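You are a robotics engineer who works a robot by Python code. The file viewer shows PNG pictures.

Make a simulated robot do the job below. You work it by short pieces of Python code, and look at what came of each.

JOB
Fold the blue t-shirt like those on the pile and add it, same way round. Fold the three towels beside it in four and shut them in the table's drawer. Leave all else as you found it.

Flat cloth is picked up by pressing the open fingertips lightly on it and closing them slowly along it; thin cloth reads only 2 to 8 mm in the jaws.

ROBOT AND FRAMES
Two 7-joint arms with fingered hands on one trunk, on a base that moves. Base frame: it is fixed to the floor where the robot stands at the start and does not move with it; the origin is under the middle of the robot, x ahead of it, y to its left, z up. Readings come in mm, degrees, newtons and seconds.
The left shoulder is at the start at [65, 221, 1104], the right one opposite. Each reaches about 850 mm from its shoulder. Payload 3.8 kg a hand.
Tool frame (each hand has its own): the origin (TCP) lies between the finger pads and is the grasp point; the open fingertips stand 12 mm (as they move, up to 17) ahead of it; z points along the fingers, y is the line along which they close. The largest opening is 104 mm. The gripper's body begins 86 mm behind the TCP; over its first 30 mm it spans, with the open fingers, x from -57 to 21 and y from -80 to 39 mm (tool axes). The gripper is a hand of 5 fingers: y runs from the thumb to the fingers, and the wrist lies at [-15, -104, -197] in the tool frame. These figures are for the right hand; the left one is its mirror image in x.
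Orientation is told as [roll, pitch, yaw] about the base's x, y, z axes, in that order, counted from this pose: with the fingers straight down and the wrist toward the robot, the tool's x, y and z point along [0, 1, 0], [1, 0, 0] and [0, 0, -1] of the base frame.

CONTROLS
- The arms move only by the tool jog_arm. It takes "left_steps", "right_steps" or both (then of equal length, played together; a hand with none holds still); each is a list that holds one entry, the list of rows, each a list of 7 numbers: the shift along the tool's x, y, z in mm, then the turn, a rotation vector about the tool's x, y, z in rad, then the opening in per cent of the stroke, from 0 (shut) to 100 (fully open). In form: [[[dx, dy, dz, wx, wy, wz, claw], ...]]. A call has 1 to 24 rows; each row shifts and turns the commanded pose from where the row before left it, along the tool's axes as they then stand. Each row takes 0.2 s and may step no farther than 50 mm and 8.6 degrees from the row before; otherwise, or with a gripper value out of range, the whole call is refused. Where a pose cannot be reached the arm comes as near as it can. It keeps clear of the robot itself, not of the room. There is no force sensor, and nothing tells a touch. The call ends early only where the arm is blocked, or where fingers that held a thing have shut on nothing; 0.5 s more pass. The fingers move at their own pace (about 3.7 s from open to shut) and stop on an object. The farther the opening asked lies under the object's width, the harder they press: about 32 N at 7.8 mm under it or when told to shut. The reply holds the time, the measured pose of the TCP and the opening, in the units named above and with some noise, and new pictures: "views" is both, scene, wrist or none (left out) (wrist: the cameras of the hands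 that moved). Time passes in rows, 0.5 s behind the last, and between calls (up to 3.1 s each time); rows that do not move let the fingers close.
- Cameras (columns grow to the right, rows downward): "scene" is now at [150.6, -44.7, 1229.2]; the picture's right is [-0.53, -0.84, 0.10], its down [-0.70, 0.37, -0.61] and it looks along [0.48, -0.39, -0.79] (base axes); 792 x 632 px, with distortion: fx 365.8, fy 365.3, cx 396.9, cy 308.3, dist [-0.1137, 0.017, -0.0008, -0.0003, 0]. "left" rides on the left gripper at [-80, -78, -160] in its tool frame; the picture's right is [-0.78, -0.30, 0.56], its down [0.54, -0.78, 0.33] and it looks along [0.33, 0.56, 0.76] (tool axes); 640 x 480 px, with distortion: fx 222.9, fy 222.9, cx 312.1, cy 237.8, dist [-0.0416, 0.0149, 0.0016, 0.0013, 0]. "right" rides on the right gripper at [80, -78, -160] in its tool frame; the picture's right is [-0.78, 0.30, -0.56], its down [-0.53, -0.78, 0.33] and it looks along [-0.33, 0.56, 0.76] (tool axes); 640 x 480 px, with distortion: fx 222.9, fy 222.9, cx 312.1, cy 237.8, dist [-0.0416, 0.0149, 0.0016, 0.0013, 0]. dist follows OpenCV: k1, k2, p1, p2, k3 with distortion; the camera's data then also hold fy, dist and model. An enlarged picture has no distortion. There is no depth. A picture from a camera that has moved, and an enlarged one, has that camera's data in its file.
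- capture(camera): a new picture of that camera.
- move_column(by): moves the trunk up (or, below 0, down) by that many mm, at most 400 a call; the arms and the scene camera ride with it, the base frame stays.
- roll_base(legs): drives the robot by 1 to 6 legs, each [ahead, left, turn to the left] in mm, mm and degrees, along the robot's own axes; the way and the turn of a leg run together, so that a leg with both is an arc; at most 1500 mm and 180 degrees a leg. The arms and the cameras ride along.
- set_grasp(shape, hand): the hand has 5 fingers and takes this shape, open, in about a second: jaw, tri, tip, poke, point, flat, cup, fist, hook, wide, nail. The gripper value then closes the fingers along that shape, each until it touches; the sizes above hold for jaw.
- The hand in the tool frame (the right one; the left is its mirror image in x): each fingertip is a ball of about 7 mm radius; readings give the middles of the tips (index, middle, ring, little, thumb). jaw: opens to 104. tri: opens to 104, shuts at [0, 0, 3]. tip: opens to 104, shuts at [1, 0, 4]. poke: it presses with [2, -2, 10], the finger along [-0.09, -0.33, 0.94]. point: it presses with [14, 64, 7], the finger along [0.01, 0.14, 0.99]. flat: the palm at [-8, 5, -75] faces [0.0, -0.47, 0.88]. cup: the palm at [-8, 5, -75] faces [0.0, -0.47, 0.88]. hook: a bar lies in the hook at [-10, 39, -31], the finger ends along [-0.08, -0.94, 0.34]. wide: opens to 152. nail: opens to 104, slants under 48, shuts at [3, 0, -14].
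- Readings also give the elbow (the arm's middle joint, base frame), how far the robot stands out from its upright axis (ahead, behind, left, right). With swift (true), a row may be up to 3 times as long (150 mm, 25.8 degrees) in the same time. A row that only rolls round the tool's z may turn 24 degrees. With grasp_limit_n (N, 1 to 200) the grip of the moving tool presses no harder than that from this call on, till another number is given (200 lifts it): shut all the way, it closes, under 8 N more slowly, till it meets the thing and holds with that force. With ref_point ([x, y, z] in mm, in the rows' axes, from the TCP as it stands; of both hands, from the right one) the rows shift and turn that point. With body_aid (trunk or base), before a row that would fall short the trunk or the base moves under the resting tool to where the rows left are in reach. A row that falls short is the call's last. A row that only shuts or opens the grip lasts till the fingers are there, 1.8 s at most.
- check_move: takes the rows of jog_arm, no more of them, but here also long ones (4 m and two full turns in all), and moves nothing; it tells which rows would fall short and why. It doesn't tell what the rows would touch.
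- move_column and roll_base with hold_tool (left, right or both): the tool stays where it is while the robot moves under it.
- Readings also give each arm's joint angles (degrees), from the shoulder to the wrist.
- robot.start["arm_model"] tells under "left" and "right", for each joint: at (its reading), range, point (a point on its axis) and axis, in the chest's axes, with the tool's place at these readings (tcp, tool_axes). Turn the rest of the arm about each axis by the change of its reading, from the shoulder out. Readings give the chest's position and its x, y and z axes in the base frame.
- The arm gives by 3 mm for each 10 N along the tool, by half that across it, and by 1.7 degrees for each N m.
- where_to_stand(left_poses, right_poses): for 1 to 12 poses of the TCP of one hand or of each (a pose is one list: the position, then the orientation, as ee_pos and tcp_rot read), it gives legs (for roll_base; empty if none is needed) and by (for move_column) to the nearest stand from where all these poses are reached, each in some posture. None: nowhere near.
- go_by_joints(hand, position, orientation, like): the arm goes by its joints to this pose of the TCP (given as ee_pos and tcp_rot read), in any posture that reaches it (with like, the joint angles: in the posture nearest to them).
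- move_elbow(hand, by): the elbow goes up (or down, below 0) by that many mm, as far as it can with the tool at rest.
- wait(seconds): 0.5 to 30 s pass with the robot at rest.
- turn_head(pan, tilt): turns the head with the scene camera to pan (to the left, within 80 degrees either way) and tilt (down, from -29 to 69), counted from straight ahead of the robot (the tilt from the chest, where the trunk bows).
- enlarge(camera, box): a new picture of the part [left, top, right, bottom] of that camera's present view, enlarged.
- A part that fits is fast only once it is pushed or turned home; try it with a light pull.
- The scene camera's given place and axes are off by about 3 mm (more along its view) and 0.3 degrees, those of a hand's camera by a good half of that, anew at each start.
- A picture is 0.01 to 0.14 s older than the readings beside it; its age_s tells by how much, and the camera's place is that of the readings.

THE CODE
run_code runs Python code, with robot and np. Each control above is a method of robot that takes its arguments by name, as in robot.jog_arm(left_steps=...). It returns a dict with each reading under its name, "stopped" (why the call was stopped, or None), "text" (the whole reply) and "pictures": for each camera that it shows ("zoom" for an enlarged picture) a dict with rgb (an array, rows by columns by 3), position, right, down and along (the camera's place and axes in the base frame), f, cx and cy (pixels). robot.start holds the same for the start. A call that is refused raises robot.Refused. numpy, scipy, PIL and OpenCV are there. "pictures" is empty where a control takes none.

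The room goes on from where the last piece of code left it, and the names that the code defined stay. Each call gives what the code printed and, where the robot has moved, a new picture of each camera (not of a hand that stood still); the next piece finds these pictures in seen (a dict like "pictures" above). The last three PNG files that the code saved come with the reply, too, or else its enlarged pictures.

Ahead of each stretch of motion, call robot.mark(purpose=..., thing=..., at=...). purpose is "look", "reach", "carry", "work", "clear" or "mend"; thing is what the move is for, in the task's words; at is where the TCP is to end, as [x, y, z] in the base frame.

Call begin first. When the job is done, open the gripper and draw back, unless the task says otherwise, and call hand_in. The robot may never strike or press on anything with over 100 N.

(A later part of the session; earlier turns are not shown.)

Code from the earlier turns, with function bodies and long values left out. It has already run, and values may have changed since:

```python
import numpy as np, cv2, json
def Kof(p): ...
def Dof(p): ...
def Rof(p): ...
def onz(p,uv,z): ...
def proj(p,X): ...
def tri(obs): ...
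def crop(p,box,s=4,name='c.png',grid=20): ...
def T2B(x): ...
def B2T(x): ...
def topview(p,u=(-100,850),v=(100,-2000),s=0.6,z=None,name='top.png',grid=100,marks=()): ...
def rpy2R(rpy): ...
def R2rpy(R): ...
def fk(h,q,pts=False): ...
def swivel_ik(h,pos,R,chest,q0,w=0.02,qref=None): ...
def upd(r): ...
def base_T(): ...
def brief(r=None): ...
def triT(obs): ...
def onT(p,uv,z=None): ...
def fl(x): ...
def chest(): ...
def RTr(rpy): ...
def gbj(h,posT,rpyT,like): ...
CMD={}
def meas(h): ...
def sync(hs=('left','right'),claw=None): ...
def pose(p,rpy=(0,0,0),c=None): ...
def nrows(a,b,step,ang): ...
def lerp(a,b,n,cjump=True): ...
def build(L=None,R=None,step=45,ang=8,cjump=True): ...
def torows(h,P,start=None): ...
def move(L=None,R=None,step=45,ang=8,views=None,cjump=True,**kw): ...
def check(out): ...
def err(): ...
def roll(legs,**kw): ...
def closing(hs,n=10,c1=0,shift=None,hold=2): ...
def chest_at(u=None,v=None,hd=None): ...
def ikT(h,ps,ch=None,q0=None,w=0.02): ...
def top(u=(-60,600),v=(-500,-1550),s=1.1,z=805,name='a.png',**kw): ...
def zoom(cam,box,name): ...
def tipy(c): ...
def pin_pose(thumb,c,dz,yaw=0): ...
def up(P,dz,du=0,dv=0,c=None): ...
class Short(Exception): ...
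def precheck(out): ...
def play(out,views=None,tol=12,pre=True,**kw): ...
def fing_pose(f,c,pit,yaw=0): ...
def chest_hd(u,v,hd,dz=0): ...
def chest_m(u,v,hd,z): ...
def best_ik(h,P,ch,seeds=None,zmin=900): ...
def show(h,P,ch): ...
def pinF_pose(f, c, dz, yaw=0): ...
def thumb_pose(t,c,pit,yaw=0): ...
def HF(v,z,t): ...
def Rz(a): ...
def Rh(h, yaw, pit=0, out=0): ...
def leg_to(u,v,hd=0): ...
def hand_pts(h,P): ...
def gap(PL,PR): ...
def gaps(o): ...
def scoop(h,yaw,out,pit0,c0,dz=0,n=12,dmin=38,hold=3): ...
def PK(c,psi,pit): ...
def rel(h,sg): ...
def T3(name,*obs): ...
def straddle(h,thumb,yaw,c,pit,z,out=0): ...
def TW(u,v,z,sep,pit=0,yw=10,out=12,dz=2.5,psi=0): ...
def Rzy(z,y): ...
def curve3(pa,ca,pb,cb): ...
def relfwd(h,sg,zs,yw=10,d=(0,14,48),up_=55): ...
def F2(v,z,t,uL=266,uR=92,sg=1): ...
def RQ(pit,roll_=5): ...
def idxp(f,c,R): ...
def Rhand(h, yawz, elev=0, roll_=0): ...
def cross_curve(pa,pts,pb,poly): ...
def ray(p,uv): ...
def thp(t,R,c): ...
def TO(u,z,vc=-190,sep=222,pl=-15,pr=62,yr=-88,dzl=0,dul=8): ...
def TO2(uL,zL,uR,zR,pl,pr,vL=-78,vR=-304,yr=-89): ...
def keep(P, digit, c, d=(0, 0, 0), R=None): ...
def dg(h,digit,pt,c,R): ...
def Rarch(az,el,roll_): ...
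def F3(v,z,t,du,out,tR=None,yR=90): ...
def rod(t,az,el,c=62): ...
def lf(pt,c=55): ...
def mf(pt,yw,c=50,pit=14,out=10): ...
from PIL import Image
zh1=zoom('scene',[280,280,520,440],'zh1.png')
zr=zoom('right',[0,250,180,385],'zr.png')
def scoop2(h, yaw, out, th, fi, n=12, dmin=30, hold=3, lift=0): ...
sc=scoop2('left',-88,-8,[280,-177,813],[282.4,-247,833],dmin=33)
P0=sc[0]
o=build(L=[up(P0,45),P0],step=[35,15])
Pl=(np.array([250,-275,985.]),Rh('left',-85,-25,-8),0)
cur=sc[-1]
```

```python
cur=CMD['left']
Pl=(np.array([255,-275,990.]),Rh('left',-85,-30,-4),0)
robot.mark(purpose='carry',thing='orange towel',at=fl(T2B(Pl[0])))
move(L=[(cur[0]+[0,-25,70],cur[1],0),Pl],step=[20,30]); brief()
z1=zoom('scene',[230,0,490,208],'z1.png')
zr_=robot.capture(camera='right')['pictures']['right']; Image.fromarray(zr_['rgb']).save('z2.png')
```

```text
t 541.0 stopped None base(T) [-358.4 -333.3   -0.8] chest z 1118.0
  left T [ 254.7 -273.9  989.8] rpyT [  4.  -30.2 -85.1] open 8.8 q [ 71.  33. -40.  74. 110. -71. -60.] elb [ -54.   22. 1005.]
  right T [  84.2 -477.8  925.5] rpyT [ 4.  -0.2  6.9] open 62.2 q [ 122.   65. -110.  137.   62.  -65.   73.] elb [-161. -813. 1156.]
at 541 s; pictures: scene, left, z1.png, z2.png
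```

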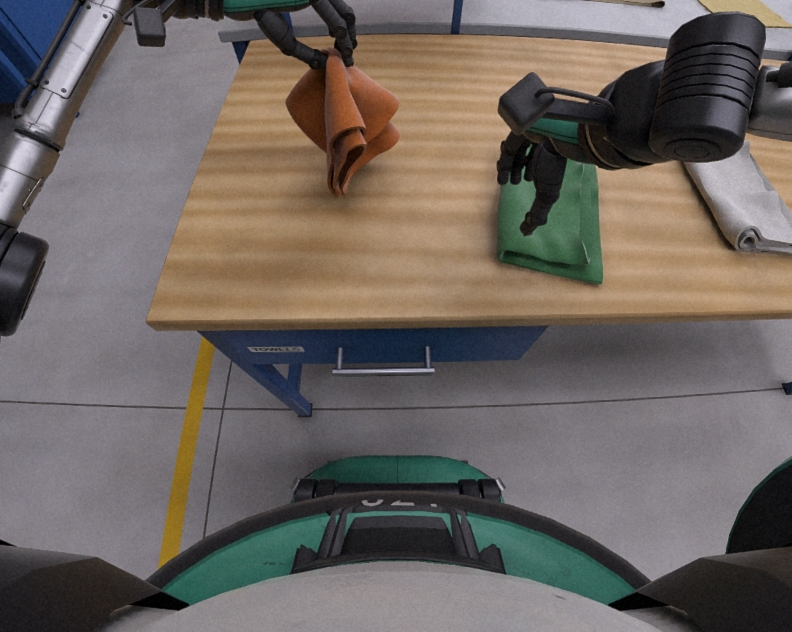

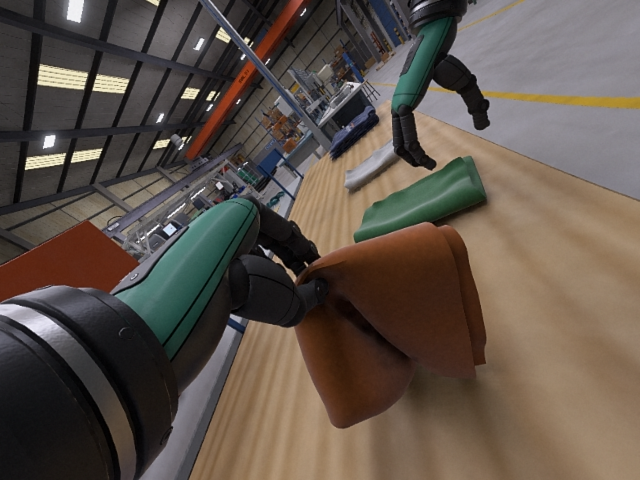

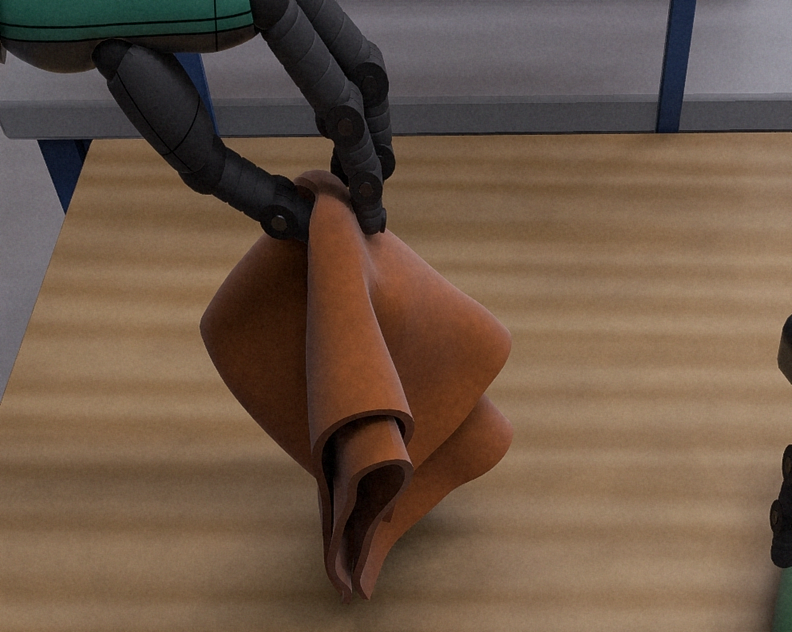

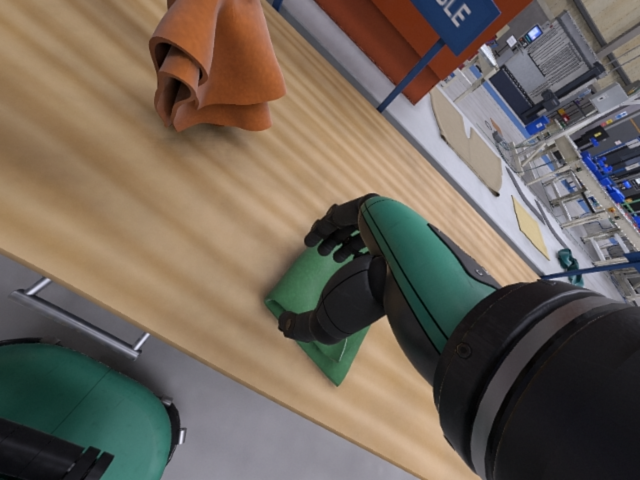

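```python
T3('low corner',(z1,(347,600)),(zr_,(176,131)))
print(onT(z1,(347,600),815),onT(z1,(347,600),835))
for bu,bv in ((-640,-150),(-620,-130),(-660,-180)):
  ch=chest_m(bu,bv,0,1118); print(bu,bv)
  for pit,out in ((-40,0),(-40,15),(-30,15)):
    for u in (-30,-330):
        P=pose([u,-315,672],Rh('right',0,pit,out),20); w=P[0]+P[1]@[-15,-104,-197]
        print('wrist rel',(w-[bu,bv,0]).round(),end=''); show('right',P,ch)
  for pit in (-10,-30):
    show('left',pose([-150,-170,640],Rh('left',-90,pit,0),0),ch)
```

```text
low corner [ 202.3 -251.5  816.5] [3.5 3.5]
[ 199.2 -252.9  815. ] [ 179.3 -257.   835. ]
-640 -150
wrist rel [ 404. -180.  756.]   right [ -30. -315.  672.] [  0. -40.   0.] margin 55 q [ 51.  41. -85.  86. -44. -52. 117.] elb [-421. -540.  930.]
wrist rel [ 104. -180.  756.]   right [-330. -315.  672.] [  0. -40.   0.] margin 23 q [ -4.  56. -67. 121. -79. -71. 114.] elb [-613. -599.  930.]
wrist rel [ 411. -230.  748.]   right [ -30. -315.  672.] [ 15. -40.   0.] margin 39 q [ 36.  42. -63.  83. -66. -29. 133.] elb [-466. -548.  905.]
wrist rel [ 111. -230.  748.]   right [-330. -315.  672.] [ 15. -40.   0.] margin 25 q [ -6.  63. -63. 119. -88. -59. 135.] elb [-609. -620.  959.]
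wrist rel [ 427. -230.  781.]   right [ -30. -315.  672.] [ 15. -30.   0.] margin 57 q [ 44.  46. -70.  87. -36. -27. 114.] elb [-446. -561.  930.]
wrist rel [ 127. -230.  781.]   right [-330. -315.  672.] [ 15. -30.   0.] margin 18 q [ -8.  67. -58. 126. -73. -52. 127.] elb [-608. -630.  975.]
   left [-150. -170.  640.] [  0. -10. -90.] margin 49 q [ 67.  26. -90.  70. 115. -39. -73.] elb [-349.  173.  958.]
   left [-150. -170.  640.] [ -0. -30. -90.] margin 47 q [  67.   26. -100.   59.  -14.   44.   62.] elb [-351.  172.  955.]
-620 -130
wrist rel [ 384. -200.  756.]   right [ -30. -315.  672.] [  0. -40.   0.] margin 54 q [ 46.  45. -81.  90. -47. -51. 116.] elb [-423. -539.  930.]
wrist rel [  84. -200.  756.]   right [-330. -315.  672.] [  0. -40.   0.] margin 23 q [-16.  58. -56. 121. -85. -68. 117.] elb [-624. -585.  946.]
wrist rel [ 391. -250.  748.]   right [ -30. -315.  672.] [ 15. -40.   0.] margin 35 q [ 34.  47. -64.  87. -67. -31. 136.] elb [-458. -547.  917.]
wrist rel [  91. -250.  748.]   right [-330. -315.  672.] [ 15. -40.   0.] margin 25 q [ -6.  68. -67. 119. -90. -63. 140.] elb [-586. -611.  977.]
wrist rel [ 407. -250.  781.]   right [ -30. -315.  672.] [ 15. -30.   0.] margin 53 q [ 38.  49. -64.  91. -39. -26. 114.] elb [-450. -555.  930.]
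wrist rel [ 107. -250.  781.]   right [-330. -315.  672.] [ 15. -30.   0.] margin 18 q [ -6.  72. -64. 126. -76. -56. 133.] elb [-579. -621.  997.]
   left [-150. -170.  640.] [  0. -10. -90.] margin 49 q [ 63.  26. -86.  74. 106. -38. -66.] elb [-338.  192.  946.]
   left [-150. -170.  640.] [ -0. -30. -90.] margin 50 q [ 64.  27. -96.  65. -20.  39.  66.] elb [-339.  197.  946.]
-660 -180
wrist rel [ 424. -150.  756.]   right [ -30. -315.  672.] [  0. -40.   0.] margin 56 q [ 54.  35. -87.  81. -42. -52. 115.] elb [-421. -544.  925.]
wrist rel [ 124. -150.  756.]   right [-330. -315.  672.] [  0. -40.   0.] margin 25 q [ -7.  48. -60. 119. -79. -65. 108.] elb [-648. -602.  903.]
wrist rel [ 431. -200.  748.]   right [ -30. -315.  672.] [ 15. -40.   0.] margin 41 q [ 41.  37. -67.  79. -62. -30. 130.] elb [-463. -556.  901.]
wrist rel [ 131. -200.  748.]   right [-330. -315.  672.] [ 15. -40.   0.] margin 26 q [ -3.  58. -63. 118. -84. -57. 129.] elb [-626. -634.  935.]
wrist rel [ 447. -200.  781.]   right [ -30. -315.  672.] [ 15. -30.   0.] margin 57 q [ 50.  40. -76.  82. -34. -29. 115.] elb [-439. -569.  930.]
wrist rel [ 147. -200.  781.]   right [-330. -315.  672.] [ 15. -30.   0.] margin 19 q [ -5.  60. -57. 125. -68. -50. 119.] elb [-629. -642.  946.]
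   left [-150. -170.  640.] [  0. -10. -90.] margin 49 q [ 58.  26. -72.  65. 103. -50. -76.] elb [-390.  142.  930.]
   left [-150. -170.  640.] [ -0. -30. -90.] margin 49 q [ 62.  26. -87.  53. -27.  52.  67.] elb [-381.  141.  940.]
at 541 s; pictures: none, as the robot has not moved
```

```python
robot.mark(purpose='reach',thing='drawer handle',at=fl(T2B([-205,-312,925])))
lg=leg_to(-650,-160,0); print(lg)
r=roll([lg]); CMD['left']=(CMD['left'][0],CMD['left'][1],0); brief()
pS2=r['pictures']['scene']
uv=proj(pS2,T2B([-35,-320,681])); print(uv)
zh2=zoom('scene',[int(uv[0])-150,int(uv[1])-110,int(uv[0])+150,int(uv[1])+110],'zh2.png')
```

```text
[-292.8388877428151, 171.29139353517664, 0.8000000000000007]
t 544.3 stopped None base(T) [-655.3 -165.2   -0.2] chest z 1118.3
  left T [-47.4 -94.1 990.2] rpyT [  4.1 -30.2 -84.1] open 8.8 q [ 71.  33. -40.  74. 110. -71. -60.] elb [-361.  197. 1005.]
  right T [-214.4 -300.7  925.9] rpyT [ 3.9 -0.3  8. ] open 62.2 q [ 122.   65. -110.  137.   62.  -65.   73.] elb [-453. -640. 1156.]
[[476.7 221. ]]
Traceback (most recent call last):
  File "code237", line 6, in <module>
    zh2=zoom('scene',[int(uv[0])-150,int(uv[1])-110,int(uv[0])+150,int(uv[1])+110],'zh2.png')
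                      ~~~^^^^^^^
TypeError: only length-1 arrays can be converted to Python scalars
at 544 s; pictures: scene, right, left
```

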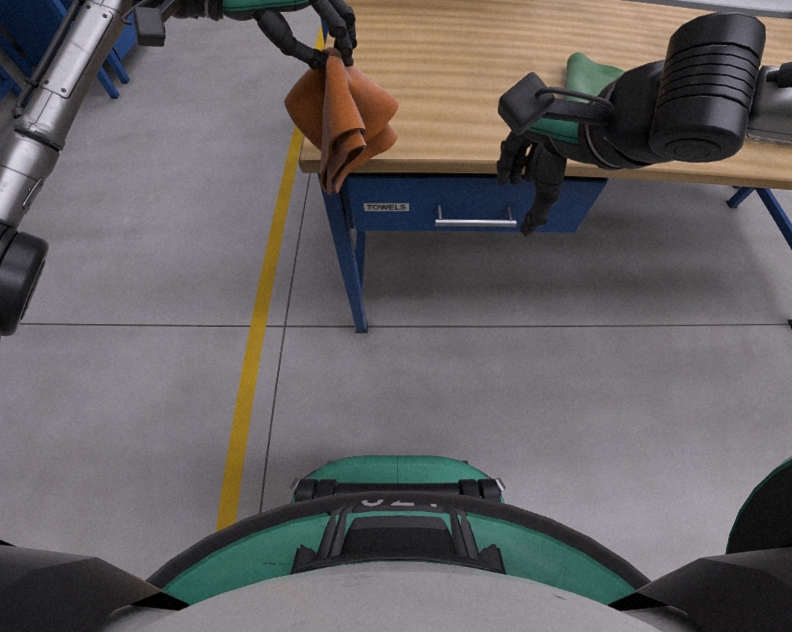

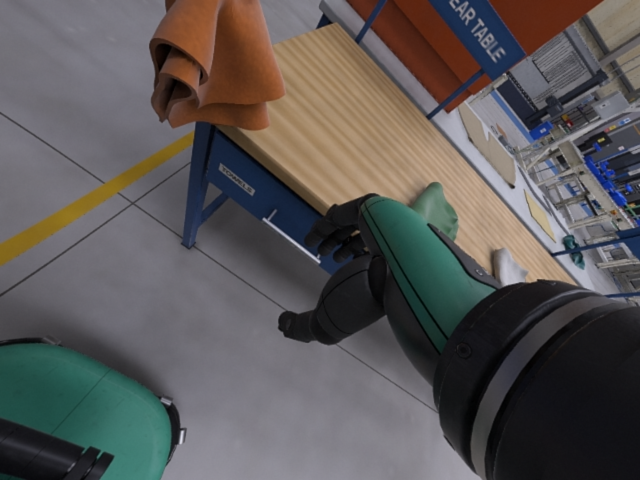

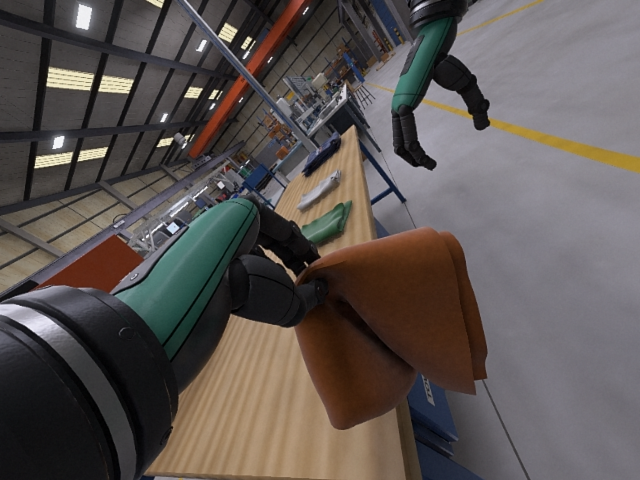

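```python
zh2=zoom('scene',[330,130,630,260],'zh2.png')
zr2=zoom('right',[230,180,350,270],'zr2.png')
```

```text
at 548 s; pictures: zh2.png, zr2.png
```

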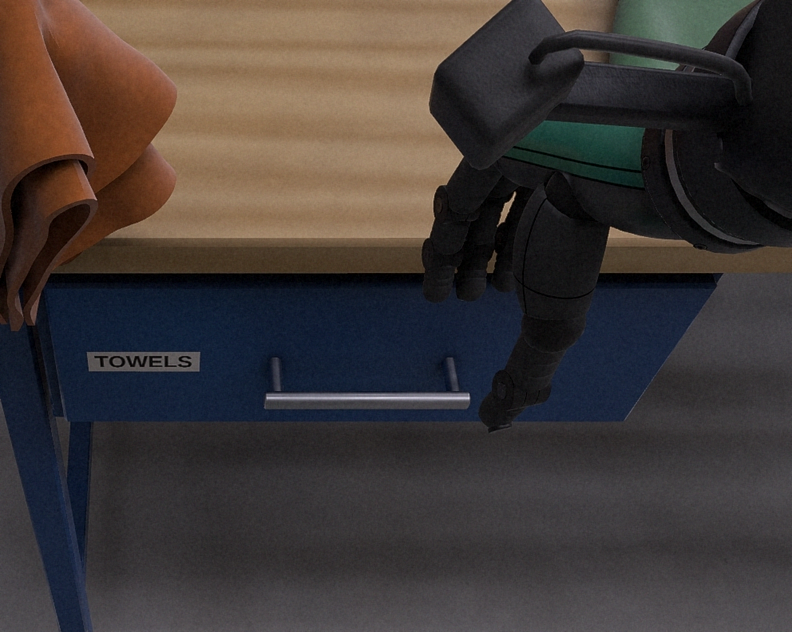

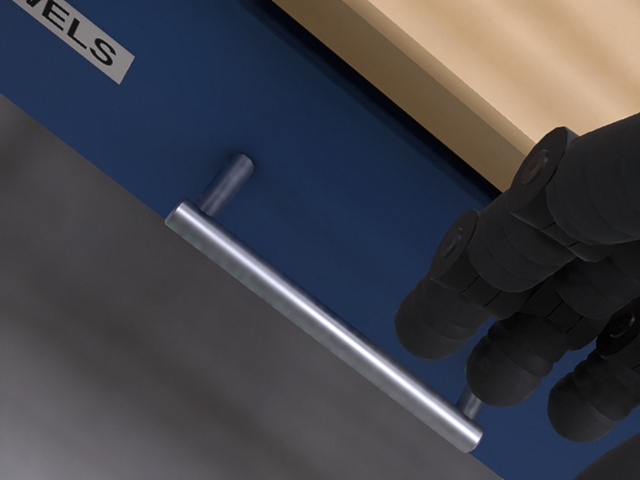

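```python
T3('L s2-r2',(zh2,(265,401)),(zr2,(175,211)))
T3('R s2-r2',(zh2,(469,401)),(zr2,(477,442)))
T3('L s2-s1',(zh2,(265,401)),(zh1,(177,351)))
T3('R s2-s1',(zh2,(469,401)),(zh1,(505,346)))
T3('L r2-r1',(zr2,(175,211)),(zr,(48,155)))
T3('R r2-r1',(zr2,(477,442)),(zr,(484,372)))
T3('root L s2-r2',(zh2,(275,361)),(zr2,(243,163)))
T3('root L s2-s1',(zh2,(275,361)),(zh1,(201,274)))
def onu(p,uv,u):
    a=onT(p,uv,700); b=onT(p,uv,600); return a+(b-a)*(u-a[0])/(b[0]-a[0])
for uv in [(46,287),(66,420),(625,421),(716,288),(400,273),(400,240)]: print(uv,onu(zh2,uv,4).round())
```

```text
L s2-r2 [ -38.5 -236.7  682.4] [3.5 3.5]
R s2-r2 [ -13.4 -407.7  650.2] [2.3 2.3]
L s2-s1 [ -32.5 -240.4  672. ] [0.2 0.2]
R s2-s1 [ -33.3 -399.8  673.3] [0.5 0.5]
L r2-r1 [ -35.  -235.3  679.7] [1.5 1.5]
R r2-r1 [ -33.5 -394.   681.4] [0.2 0.2]
root L s2-r2 [  -4.1 -245.6  689.5] [3.6 3.6]
root L s2-s1 [   6.1 -250.2  674.8] [0. 0.]
(46, 287) [  4. -76. 753.]
(66, 420) [  4. -75. 604.]
(625, 421) [   4. -562.  604.]
(716, 288) [   4. -562.  752.]
(400, 273) [   4. -330.  766.]
(400, 240) [   4. -323.  794.]
at 548 s; pictures: none, as the robot has not moved
```

```python
BAR=np.array([-34,-307,679.]); RH=Rh('right',0,-36,8)
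def barP(yf,zf,c,B=None):
    B=BAR if B is None else B
    return (B+RH@[0,yf-tipy(c),zf-4.0],RH,c)
Ppre=barP(18,-30,38); Pin=barP(18,15,38); Pc=barP(10,15,0)
print([p[0].round() for p in (Ppre,Pin,Pc)])
o=build(R=[Ppre,Pin,Pc,up(Pc,0,-300)],step=[40,15,10,25])
print(precheck(o)[0],min(gaps(o)))
robot.mark(purpose='reach',thing='drawer handle',at=fl(T2B(Pin[0])))
move(R=[Ppre],step=35); brief()
zr3=zoom('right',[190,170,430,350],'zr3.png')
zh3=zoom('scene',[400,150,580,280],'zh3.png')
```

```text
[array([ -61., -312.,  701.]), array([ -35., -305.,  665.]), array([ -25., -305.,  672.])]
True 208
t 549.6 stopped None base(T) [-655.2 -165.3   -0.2] chest z 1118.5
  left T [-46.4 -94.6 989.5] rpyT [  4.  -30.2 -84.1] open 7.1 q [ 71.  33. -40.  74. 110. -71. -60.] elb [-362.  196. 1005.]
  right T [ -60.7 -311.4  700.3] rpyT [  8.1 -35.6   0.1] open 39.8 q [  77.   44. -115.   95.  -32.  -54.  131.] elb [-391. -571. 1007.]
at 550 s; pictures: scene, right, zr3.png, zh3.png
```

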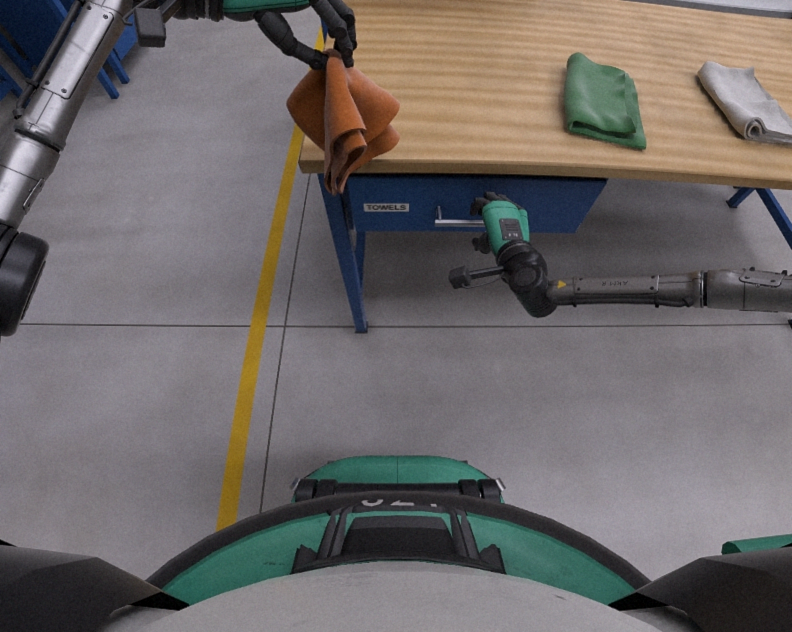

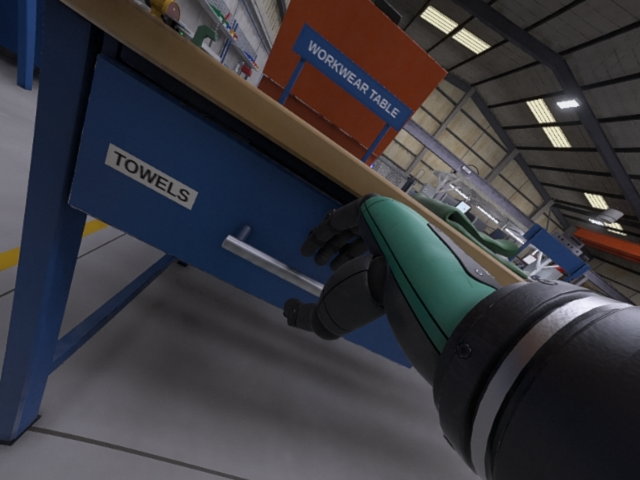

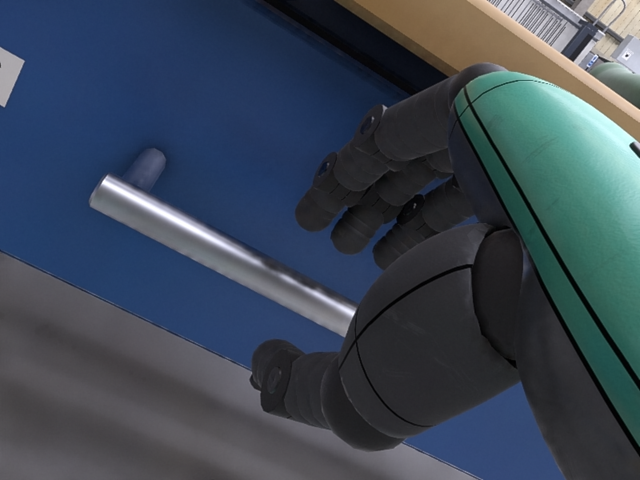

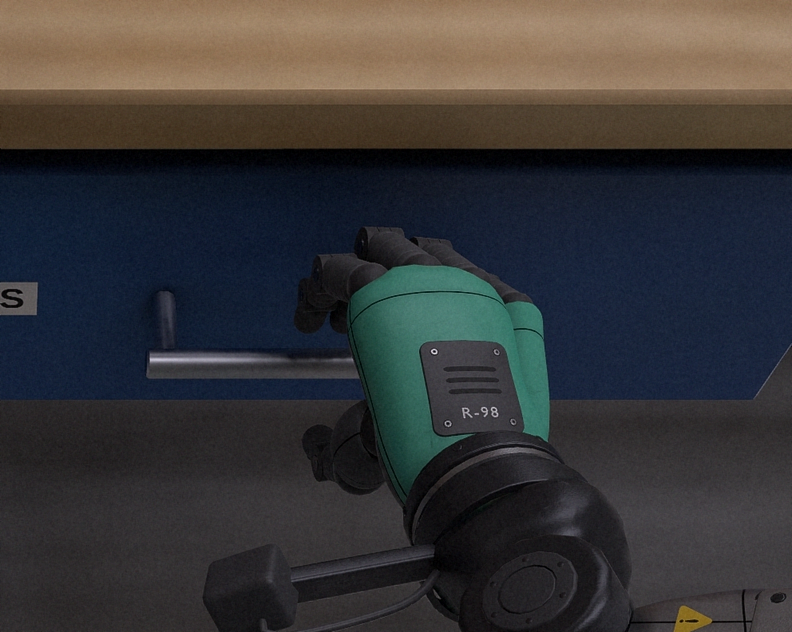

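```python
T3('L s3-r3',(zh3,(148,364)),(zr3,(99,191)))
T3('L r1-r3',(zr,(48,155)),(zr3,(99,191)))
T3('L r2-r3',(zr2,(175,211)),(zr3,(99,191)))
T3('root r2-r3',(zr2,(243,163)),(zr3,(153,160)))
T3('root s3-r3',(zh3,(164,298)),(zr3,(153,160)))
T3('index s3-r3',(zh3,(309,318)),(zr3,(313,214)))
p,R=meas('right'); print('index told',(p+R@[6,tipy(38),4]).round(1))
zl3=zoom('left',[240,210,400,330],'zl3.png')
```

```text
L s3-r3 [ -48.5 -237.4  690.1] [1.1 1.1]
L r1-r3 [ -35.4 -236.1  681.1] [1.2 1.2]
L r2-r3 [ -34.9 -234.5  681.3] [0.4 0.4]
root r2-r3 [   4.1 -243.6  682.8] [0.5 0.5]
root s3-r3 [  -9.4 -246.1  690.1] [1.5 1.5]
index s3-r3 [ -45.2 -303.4  717.5] [2.4 2.4]
index told [ -36.9 -304.9  713.5]
at 551 s; pictures: zl3.png
```

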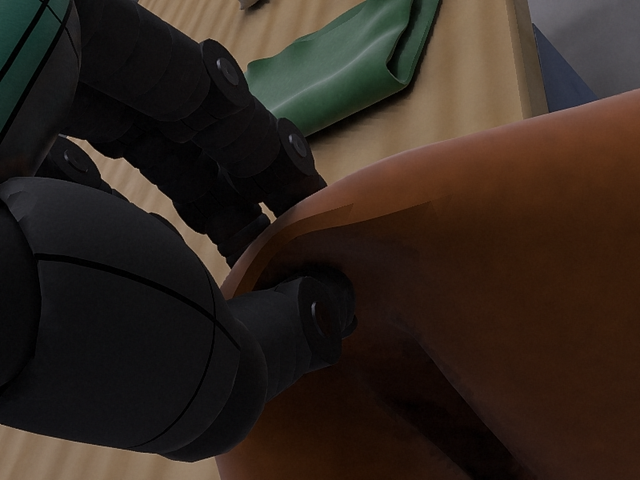

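```python
BAR=np.array([-35.5,-307,681.]); Pin=barP(18,15,38); Pc=barP(10.5,15,0)
robot.mark(purpose='reach',thing='drawer handle',at=fl(T2B(Pc[0])))
o=build(R=[Pin],step=15)
o['right']+=[barP(18-7.5*k/7,15,38*(1-k/7)) for k in range(1,8)]+[Pc]*2
play(o,grasp_limit_n=40); brief(); err()
zr4=zoom('right',[190,170,430,350],'zr3.png')
zh4=zoom('scene',[400,150,580,280],'zh3.png')
```

```text
t 554.3 stopped None base(T) [-655.3 -165.3   -0.2] chest z 1117.8
  left T [-45.9 -95.1 989. ] rpyT [  4.  -30.1 -84. ] open 7.1 q [ 71.  33. -40.  74. 110. -71. -60.] elb [-361.  197. 1005.]
  right T [ -26.9 -306.7  668.9] rpyT [  7.9 -35.7   0.1] open 1.4 q [  74.   36. -114.   82.  -34.  -50.  136.] elb [-376. -540.  988.]
  left meas-cmd [ 1.5 -1.  -1.2] deg [0.1 0.1 0. ] open 7.1 tips [[-5.9, 12.7, 4.0], [11.0, 11.6, 5.3], [28.6, 5.8, -0.2], [41.7, 6.2, -11.7], [-2.2, -6.8, 2.1]]
  right meas-cmd [-0.4 -1.3 -5.2] deg [-0.1  0.3  0. ] open 1.4 tips [[7.2, 3.0, 3.2], [-10.7, -0.3, 0.3], [-27.3, 1.3, 0.6], [-42.8, 9.2, -11.9], [1.5, -5.9, 1.5]]
at 554 s; pictures: scene, right, zr3.png, zh3.png
```

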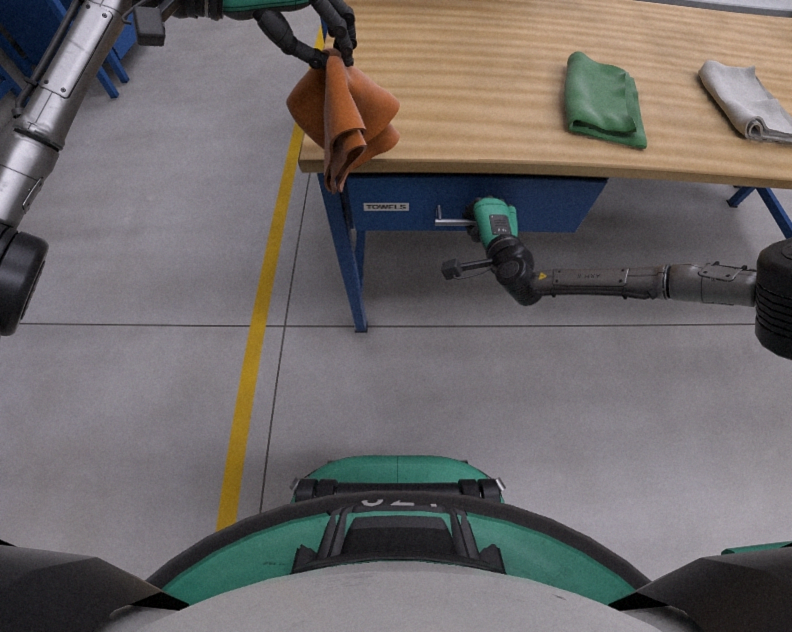

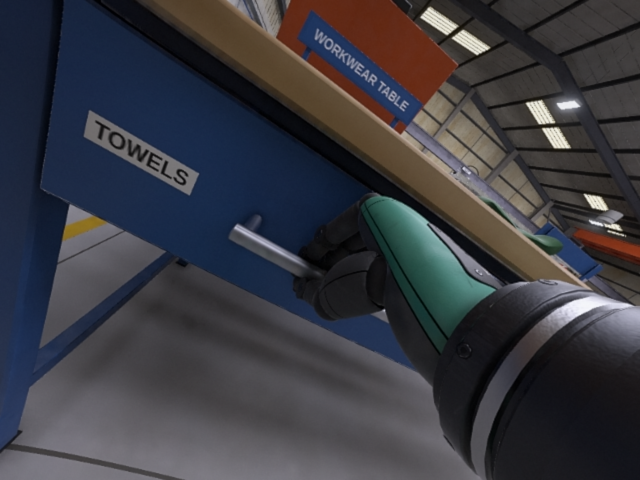

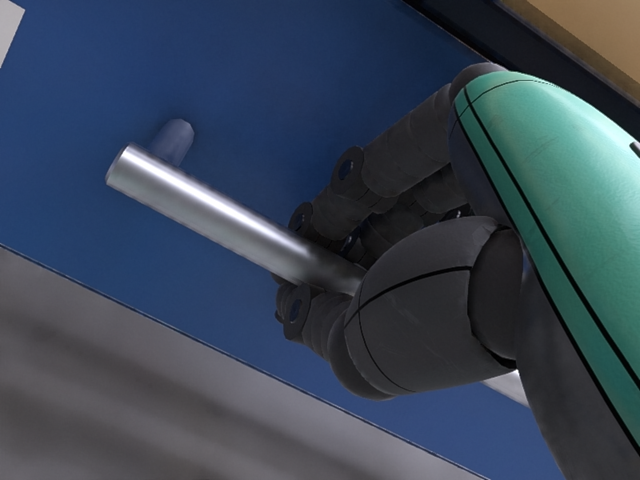

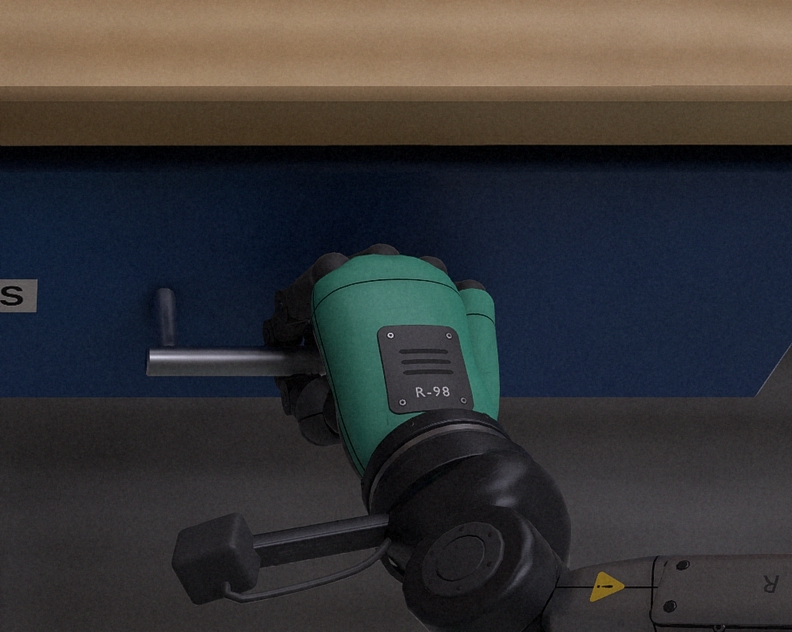

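```python
P=CMD['right']
robot.mark(purpose='work',thing='drawer',at=fl(T2B(P[0]+[-230,0,-3])))
try:
    move(R=[up(P,-3,-24,-0.7),up(P,-3,-230,-0.7)],step=[8,22])
except Short as e: print('short',e)
brief(); err()
zd=zoom('scene',[300,140,700,400],'zd.png')
```

```text
t 557.5 stopped None base(T) [-655.3 -165.3   -0.2] chest z 1118.6
  left T [-45.5 -95.1 988.6] rpyT [  3.9 -30.2 -84. ] open 7.1 q [ 71.  33. -40.  74. 110. -71. -60.] elb [-361.  196. 1005.]
  right T [-250.8 -307.1  667.8] rpyT [  7.9 -36.3   0.4] open 0.0 q [  63.   51. -124.  116.  -49.  -79.  131.] elb [-444. -601.  977.]
  left meas-cmd [ 1.9 -1.1 -1.6] deg [-0.   0.2 -0. ] open 7.1 tips [[-5.9, 12.7, 4.0], [11.0, 11.6, 5.3], [28.6, 5.8, -0.2], [41.7, 6.2, -11.7], [-2.2, -6.8, 2.1]]
  right meas-cmd [ 5.7 -1.  -3.3] deg [-0.1 -0.3  0.3] open 0.0 tips [[5.9, 5.3, 4.3], [-10.9, -0.3, 0.9], [-27.0, 0.9, 0.4], [-43.3, 9.9, -12.3], [0.5, -4.4, 2.3]]
at 558 s; pictures: scene, right, zd.png
```

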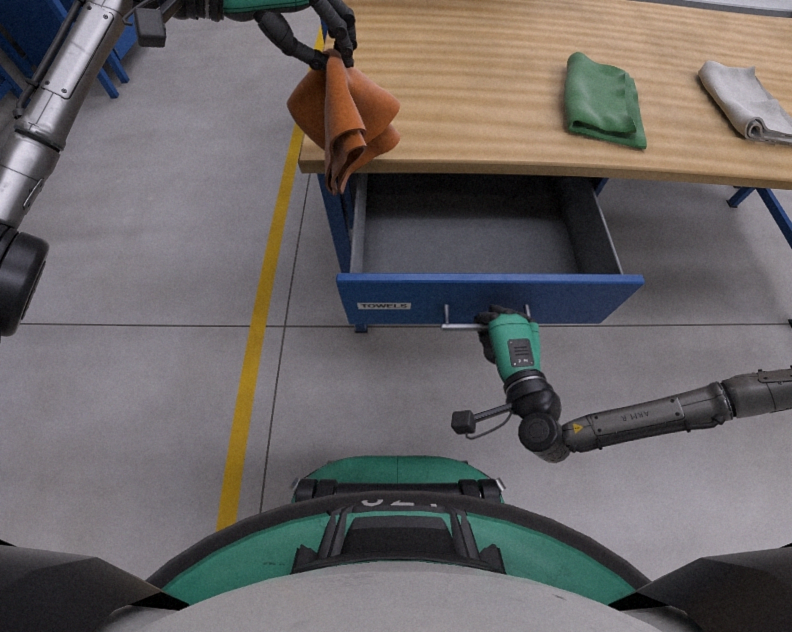

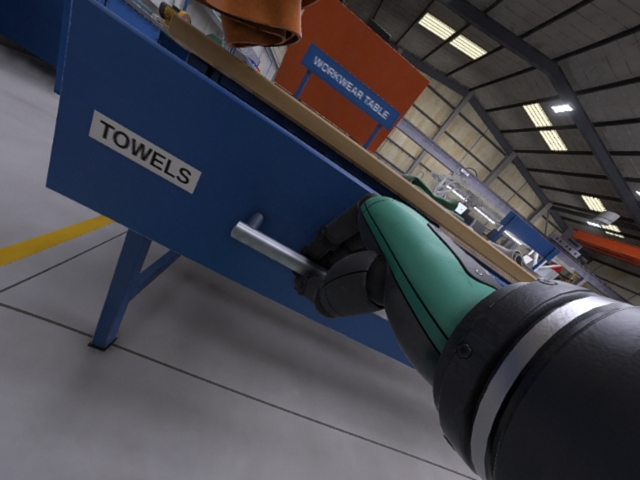

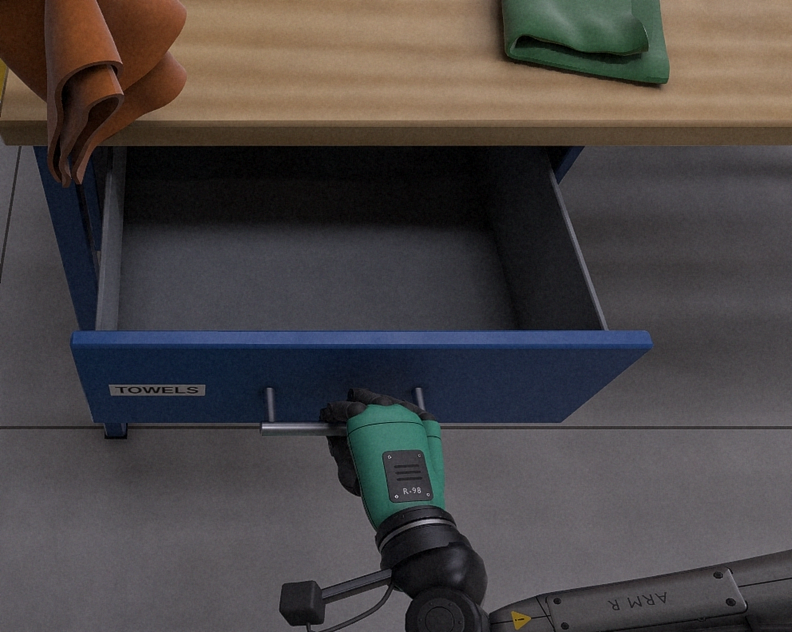

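```python
zd=zoom('scene',[330,150,650,310],'zd.png')
im=(255*(zd['rgb']/255.)**0.45).astype('uint8'); im=cv2.GaussianBlur(im,(0,0),1.0); Image.fromarray(im).save('zd.png')
```

```text
at 559 s; pictures: zd.png
```

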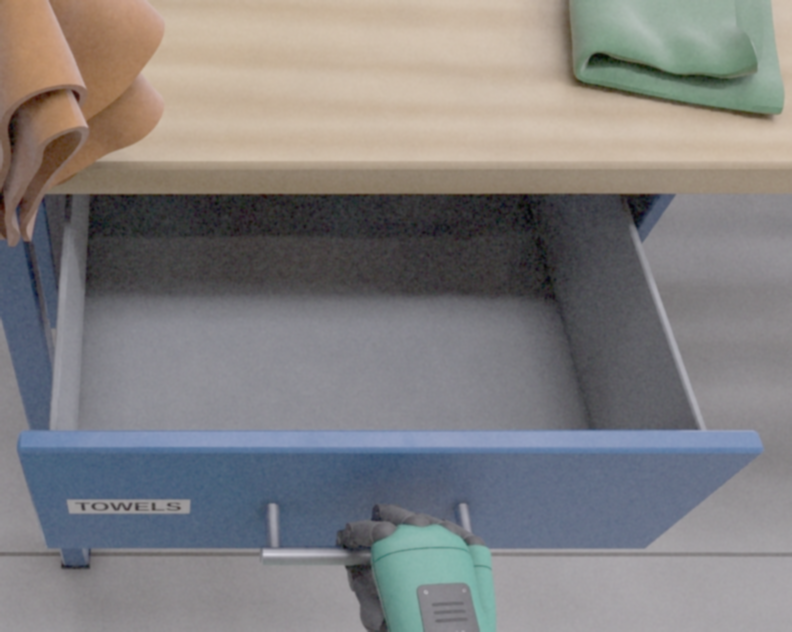

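```python
for z in (607,613,620,630):
    print('floor z',z,'L',onT(zd,(80,425),z).round(),onT(zd,(88,237),z).round(),'R',onT(zd,(592,425),z).round(),onT(zd,(553,297),z).round(),onT(zd,(535,237),z).round())
for z in (730,740,750):
    print('top z',z,'L',onT(zd,(53,425),z).round(),onT(zd,(68,200),z).round(),'R',onT(zd,(701,425),z).round(),onT(zd,(633,233),z).round())
print('front',[onT(zd,uv,752).round() for uv in ((20,447),(761,448),(22,431),(756,431))], onT(zd,(47,547),604).round(),onT(zd,(646,547),604).round(),onT(zd,(262,555),673).round())
```

```text
floor z 607 L [-101.  -98.  607.] [120. -96. 607.] R [-101. -543.  607.] [  43. -540.  607.] [ 120. -539.  607.]
floor z 613 L [-105.  -99.  613.] [114. -97. 613.] R [-105. -540.  613.] [  38. -537.  613.] [ 114. -535.  613.]
floor z 620 L [-110. -100.  620.] [107. -98. 620.] R [-110. -536.  620.] [  32. -533.  620.] [ 107. -531.  620.]
floor z 630 L [-116. -101.  630.] [ 97. -99. 630.] R [-116. -529.  630.] [  23. -526.  630.] [  97. -525.  630.]
top z 730 L [-182.  -93.  730.] [ 36. -93. 730.] R [-182. -544.  730.] [  -0. -544.  730.]
top z 740 L [-189.  -95.  740.] [ 25. -94. 740.] R [-188. -537.  740.] [ -10. -536.  740.]
top z 750 L [-195.  -96.  750.] [ 14. -96. 750.] R [-195. -529.  750.] [ -21. -528.  750.]
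front [array([-214.,  -76.,  752.]), array([-214., -562.,  752.]), array([-201.,  -76.,  752.]), array([-201., -563.,  752.])] [-217.  -76.  604.] [-216. -561.  604.] [-255. -241.  673.]
at 559 s; pictures: none, as the robot has not moved
```

```python
P=CMD['right']
robot.mark(purpose='work',thing='drawer',at=fl(T2B(P[0]+[-55,0,0])))
for du in (-22,-17,-16):
    a=meas('right')[0][0]
    try: move(R=[up(CMD['right'],0,du,0)],step=8,tol=25)
    except Short as e: print('short'); break
    b=meas('right')[0][0]; print(du,round(b-a,1)); err()
    if (b-a)/du<0.75: break
brief()
zd=zoom('scene',[310,150,710,400],'zd.png')
im=(255*(zd['rgb']/255.)**0.55).astype('uint8'); Image.fromarray(im).save('zd.png')
```

```text
-22 -20.4
  left meas-cmd [ 2.2 -0.8 -1.4] deg [-0.   0.1  0. ] open 7.1 tips [[-5.9, 12.7, 4.0], [11.0, 11.6, 5.3], [28.6, 5.8, -0.2], [41.7, 6.2, -11.7], [-2.2, -6.8, 2.1]]
  right meas-cmd [ 7.4 -1.2 -3. ] deg [-0.1 -0.3  0.2] open 0.0 tips [[7.0, 5.0, 4.0], [-10.4, -0.3, 1.5], [-27.0, 0.9, 0.4], [-42.3, 10.0, -12.1], [0.5, -4.4, 2.3]]
-17 -17.6
  left meas-cmd [ 2.3 -0.9 -1.5] deg [ 0.1  0.2 -0. ] open 7.1 tips [[-5.9, 12.7, 4.0], [11.0, 11.6, 5.3], [28.6, 5.8, -0.2], [41.7, 6.2, -11.7], [-2.2, -6.8, 2.1]]
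  right meas-cmd [ 6.8 -1.3 -3. ] deg [ 0.  -0.2  0.3] open 0.0 tips [[7.0, 5.0, 4.0], [-10.4, -0.3, 1.5], [-27.0, 0.9, 0.4], [-42.3, 10.0, -12.1], [0.1, -5.6, 2.0]]
-16 -16.6
  left meas-cmd [ 2.1 -1.2 -1.4] deg [0.1 0.1 0. ] open 7.1 tips [[-5.9, 12.7, 4.0], [11.0, 11.6, 5.3], [28.6, 5.8, -0.2], [41.7, 6.2, -11.7], [-2.2, -6.8, 2.1]]
  right meas-cmd [ 6.2 -1.5 -3.2] deg [-0.1 -0.2  0.2] open 0.0 tips [[7.0, 5.0, 4.0], [-10.4, -0.3, 1.5], [-27.0, 0.9, 0.4], [-42.3, 10.0, -12.1], [0.1, -5.6, 2.0]]
t 561.5 stopped None base(T) [-655.3 -165.3   -0.2] chest z 1118.4
  left T [-45.2 -95.2 988.8] rpyT [  4.  -30.1 -84. ] open 7.1 q [ 71.  33. -40.  74. 110. -71. -60.] elb [-361.  196. 1005.]
  right T [-305.3 -307.6  667.9] rpyT [  7.9 -36.2   0.3] open 0.0 q [  55.   54. -123.  120.  -56.  -83.  129.] elb [-473. -610.  963.]
at 562 s; pictures: scene, right, zd.png
```

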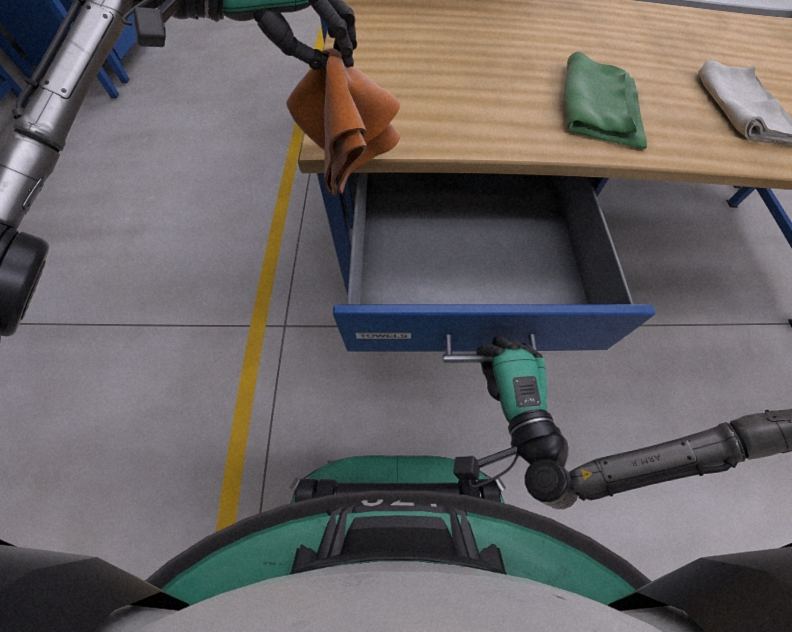

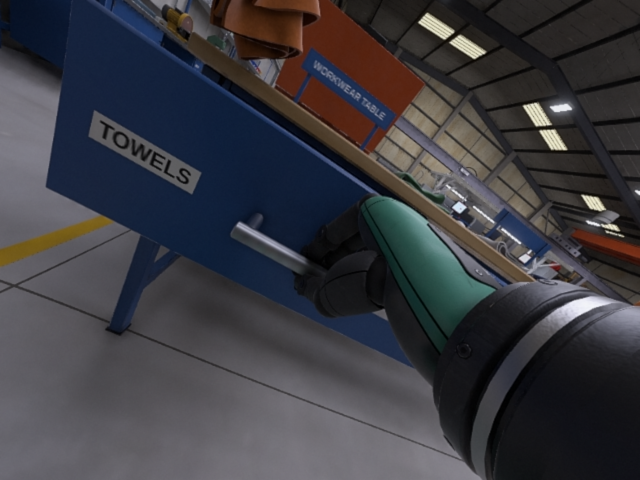

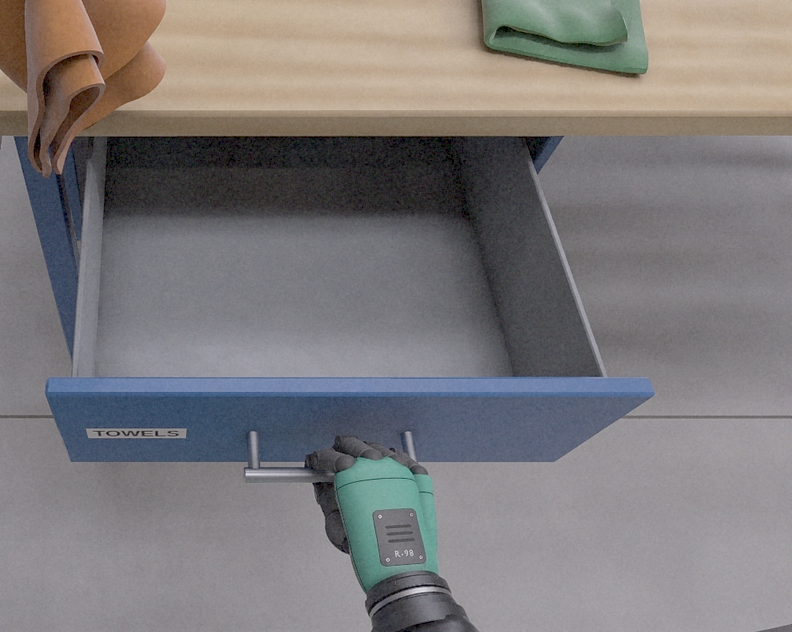

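```python
DD=276
def boxes():
    f=5-DD
    return {'table':([-7,-1890,778],[900,0,806]),'apron':([4,-570,753],[40,-60,780]),'lwall':([f,-99,604],[200,-90,737]),'rwall':([f,-548,604],[200,-538,737]),
            'front':([f,-563,604],[f+15,-75,756]),'leg':([0,-70,0],[60,-10,780])}
def hpts(h,P):
    s=1 if h=='right' else -1; t=tipy(P[2])
    L=[((0,-t,3),8),((6,t,4),8),((-11,t,4),8),((-28,t,0),8),((-43,t,-14),8),((0,-t-12,-25),11),((0,-t*0.5-35,-55),15),((0,-50,-85),20),((-10,t+14,-30),11),((-40,t+10,-38),11),
       ((-17,15,-75),30),((-38,15,-75),22),((-17,-20,-100),40),((-15,-60,-145),42),((-15,-104,-197),50),((80,-78,-160),30),((88,-92,-180),28),((35,-85,-165),18)]
    return [(P[0]+P[1]@[s*a[0],a[1],a[2]],rr) for a,rr in L]
def clr(h,P):
    best=(1e9,)
    for n,(lo,hi) in boxes().items():
        for i,(p,rr) in enumerate(hpts(h,P)):
            d=np.linalg.norm(np.maximum(np.maximum(np.array(lo)-p,p-np.array(hi)),0))-rr
            if d<best[0]: best=(round(d),n,i)
    return best
W=[pose([-135,-230,989],Rh('left',-90,-28,-4),0),pose([-135,-390,930],Rh('left',-90,-25,-4),0),pose([-125,-405,795],Rh('left',-90,-25,-4),0),
   pose([-112,-350,722],Rh('left',-90,-22,-4),0),pose([-104,-280,672],Rh('left',-90,-14,-4),0),pose([-100,-195,650],Rh('left',-90,-3,-4),0)]
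o=build(L=W,step=[35,35,30,20,18,15])
print(len(o['left']),precheck(o)[0],min(gaps(o)))
for P in o['left'][::2]+[(W[-1][0],W[-1][1],60)]: print(P[0].round(),clr('left',P))
```

```text
31 True 135
[ -65. -121.  990.] (179, 'table', 0)
[-100. -176.  989.] (192, 'table', 3)
[-135. -230.  989.] (205, 'table', 3)
[-135. -294.  965.] (184, 'table', 3)
[-135. -358.  942.] (165, 'table', 3)
[-133. -393.  903.] (133, 'table', 3)
[-129. -399.  849.] (93, 'table', 4)
[-125. -405.  795.] (68, 'table', 4)
[-120. -383.  766.] (63, 'table', 4)
[-115. -361.  737.] (53, 'table', 11)
[-110. -336.  712.] (49, 'table', 11)
[-107. -308.  692.] (46, 'table', 11)
[-104. -280.  672.] (47, 'front', 15)
[-103. -252.  665.] (47, 'table', 12)
[-101. -223.  657.] (33, 'lwall', 13)
[-100. -195.  650.] (20, 'lwall', 13)
[-100. -195.  650.] (20, 'lwall', 13)
at 562 s; pictures: scene
```

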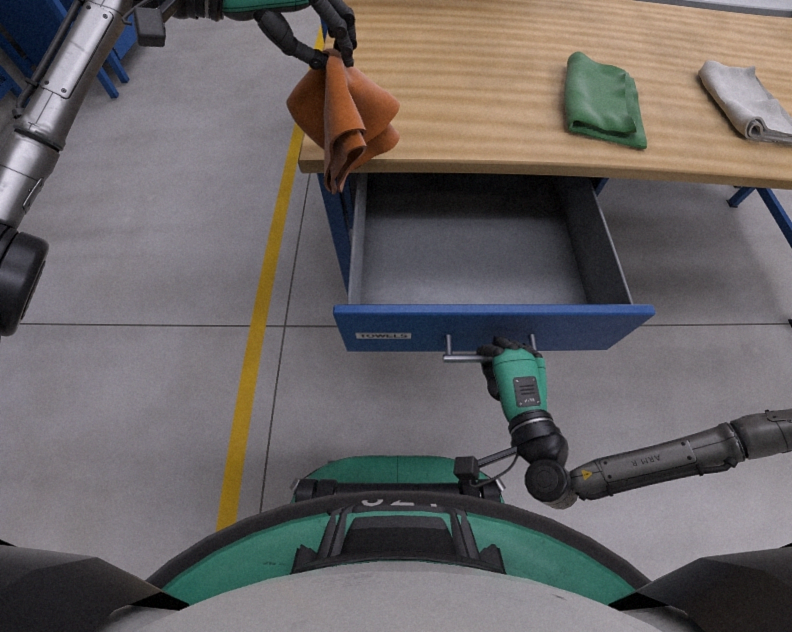

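```python
W0=[pose([-125,-235,980],Rh('left',-88,-28,-4),0),pose([-135,-365,915],Rh('left',-90,-26,-4),0),pose([-125,-405,800],Rh('left',-90,-25,-4),0)]
robot.mark(purpose='carry',thing='orange towel',at=fl(T2B(W[-1][0])))
move(L=W0,step=[33,35,25],grasp_limit_n=15); brief()
def dz_(name='zd.png',box=(310,110,710,400),g=0.6):
    z=zoom('scene',list(box),name); Image.fromarray((255*(z['rgb']/255.)**g).astype('uint8')).save(name); return z
zd=dz_()
```

```text
t 566.0 stopped None base(T) [-655.2 -165.3   -0.2] chest z 1119.0
  left T [-124.6 -405.5  799.4] rpyT [  3.8 -25.3 -90. ] open 6.1 q [ 66.  -3. -65.  56.  96. -44. -62.] elb [-349.   14.  958.]
  right T [-305.3 -307.8  667.8] rpyT [  8.  -36.2   0.2] open 0.0 q [  55.   54. -123.  120.  -56.  -83.  129.] elb [-473. -610.  963.]
at 566 s; pictures: scene, left, zd.png
```

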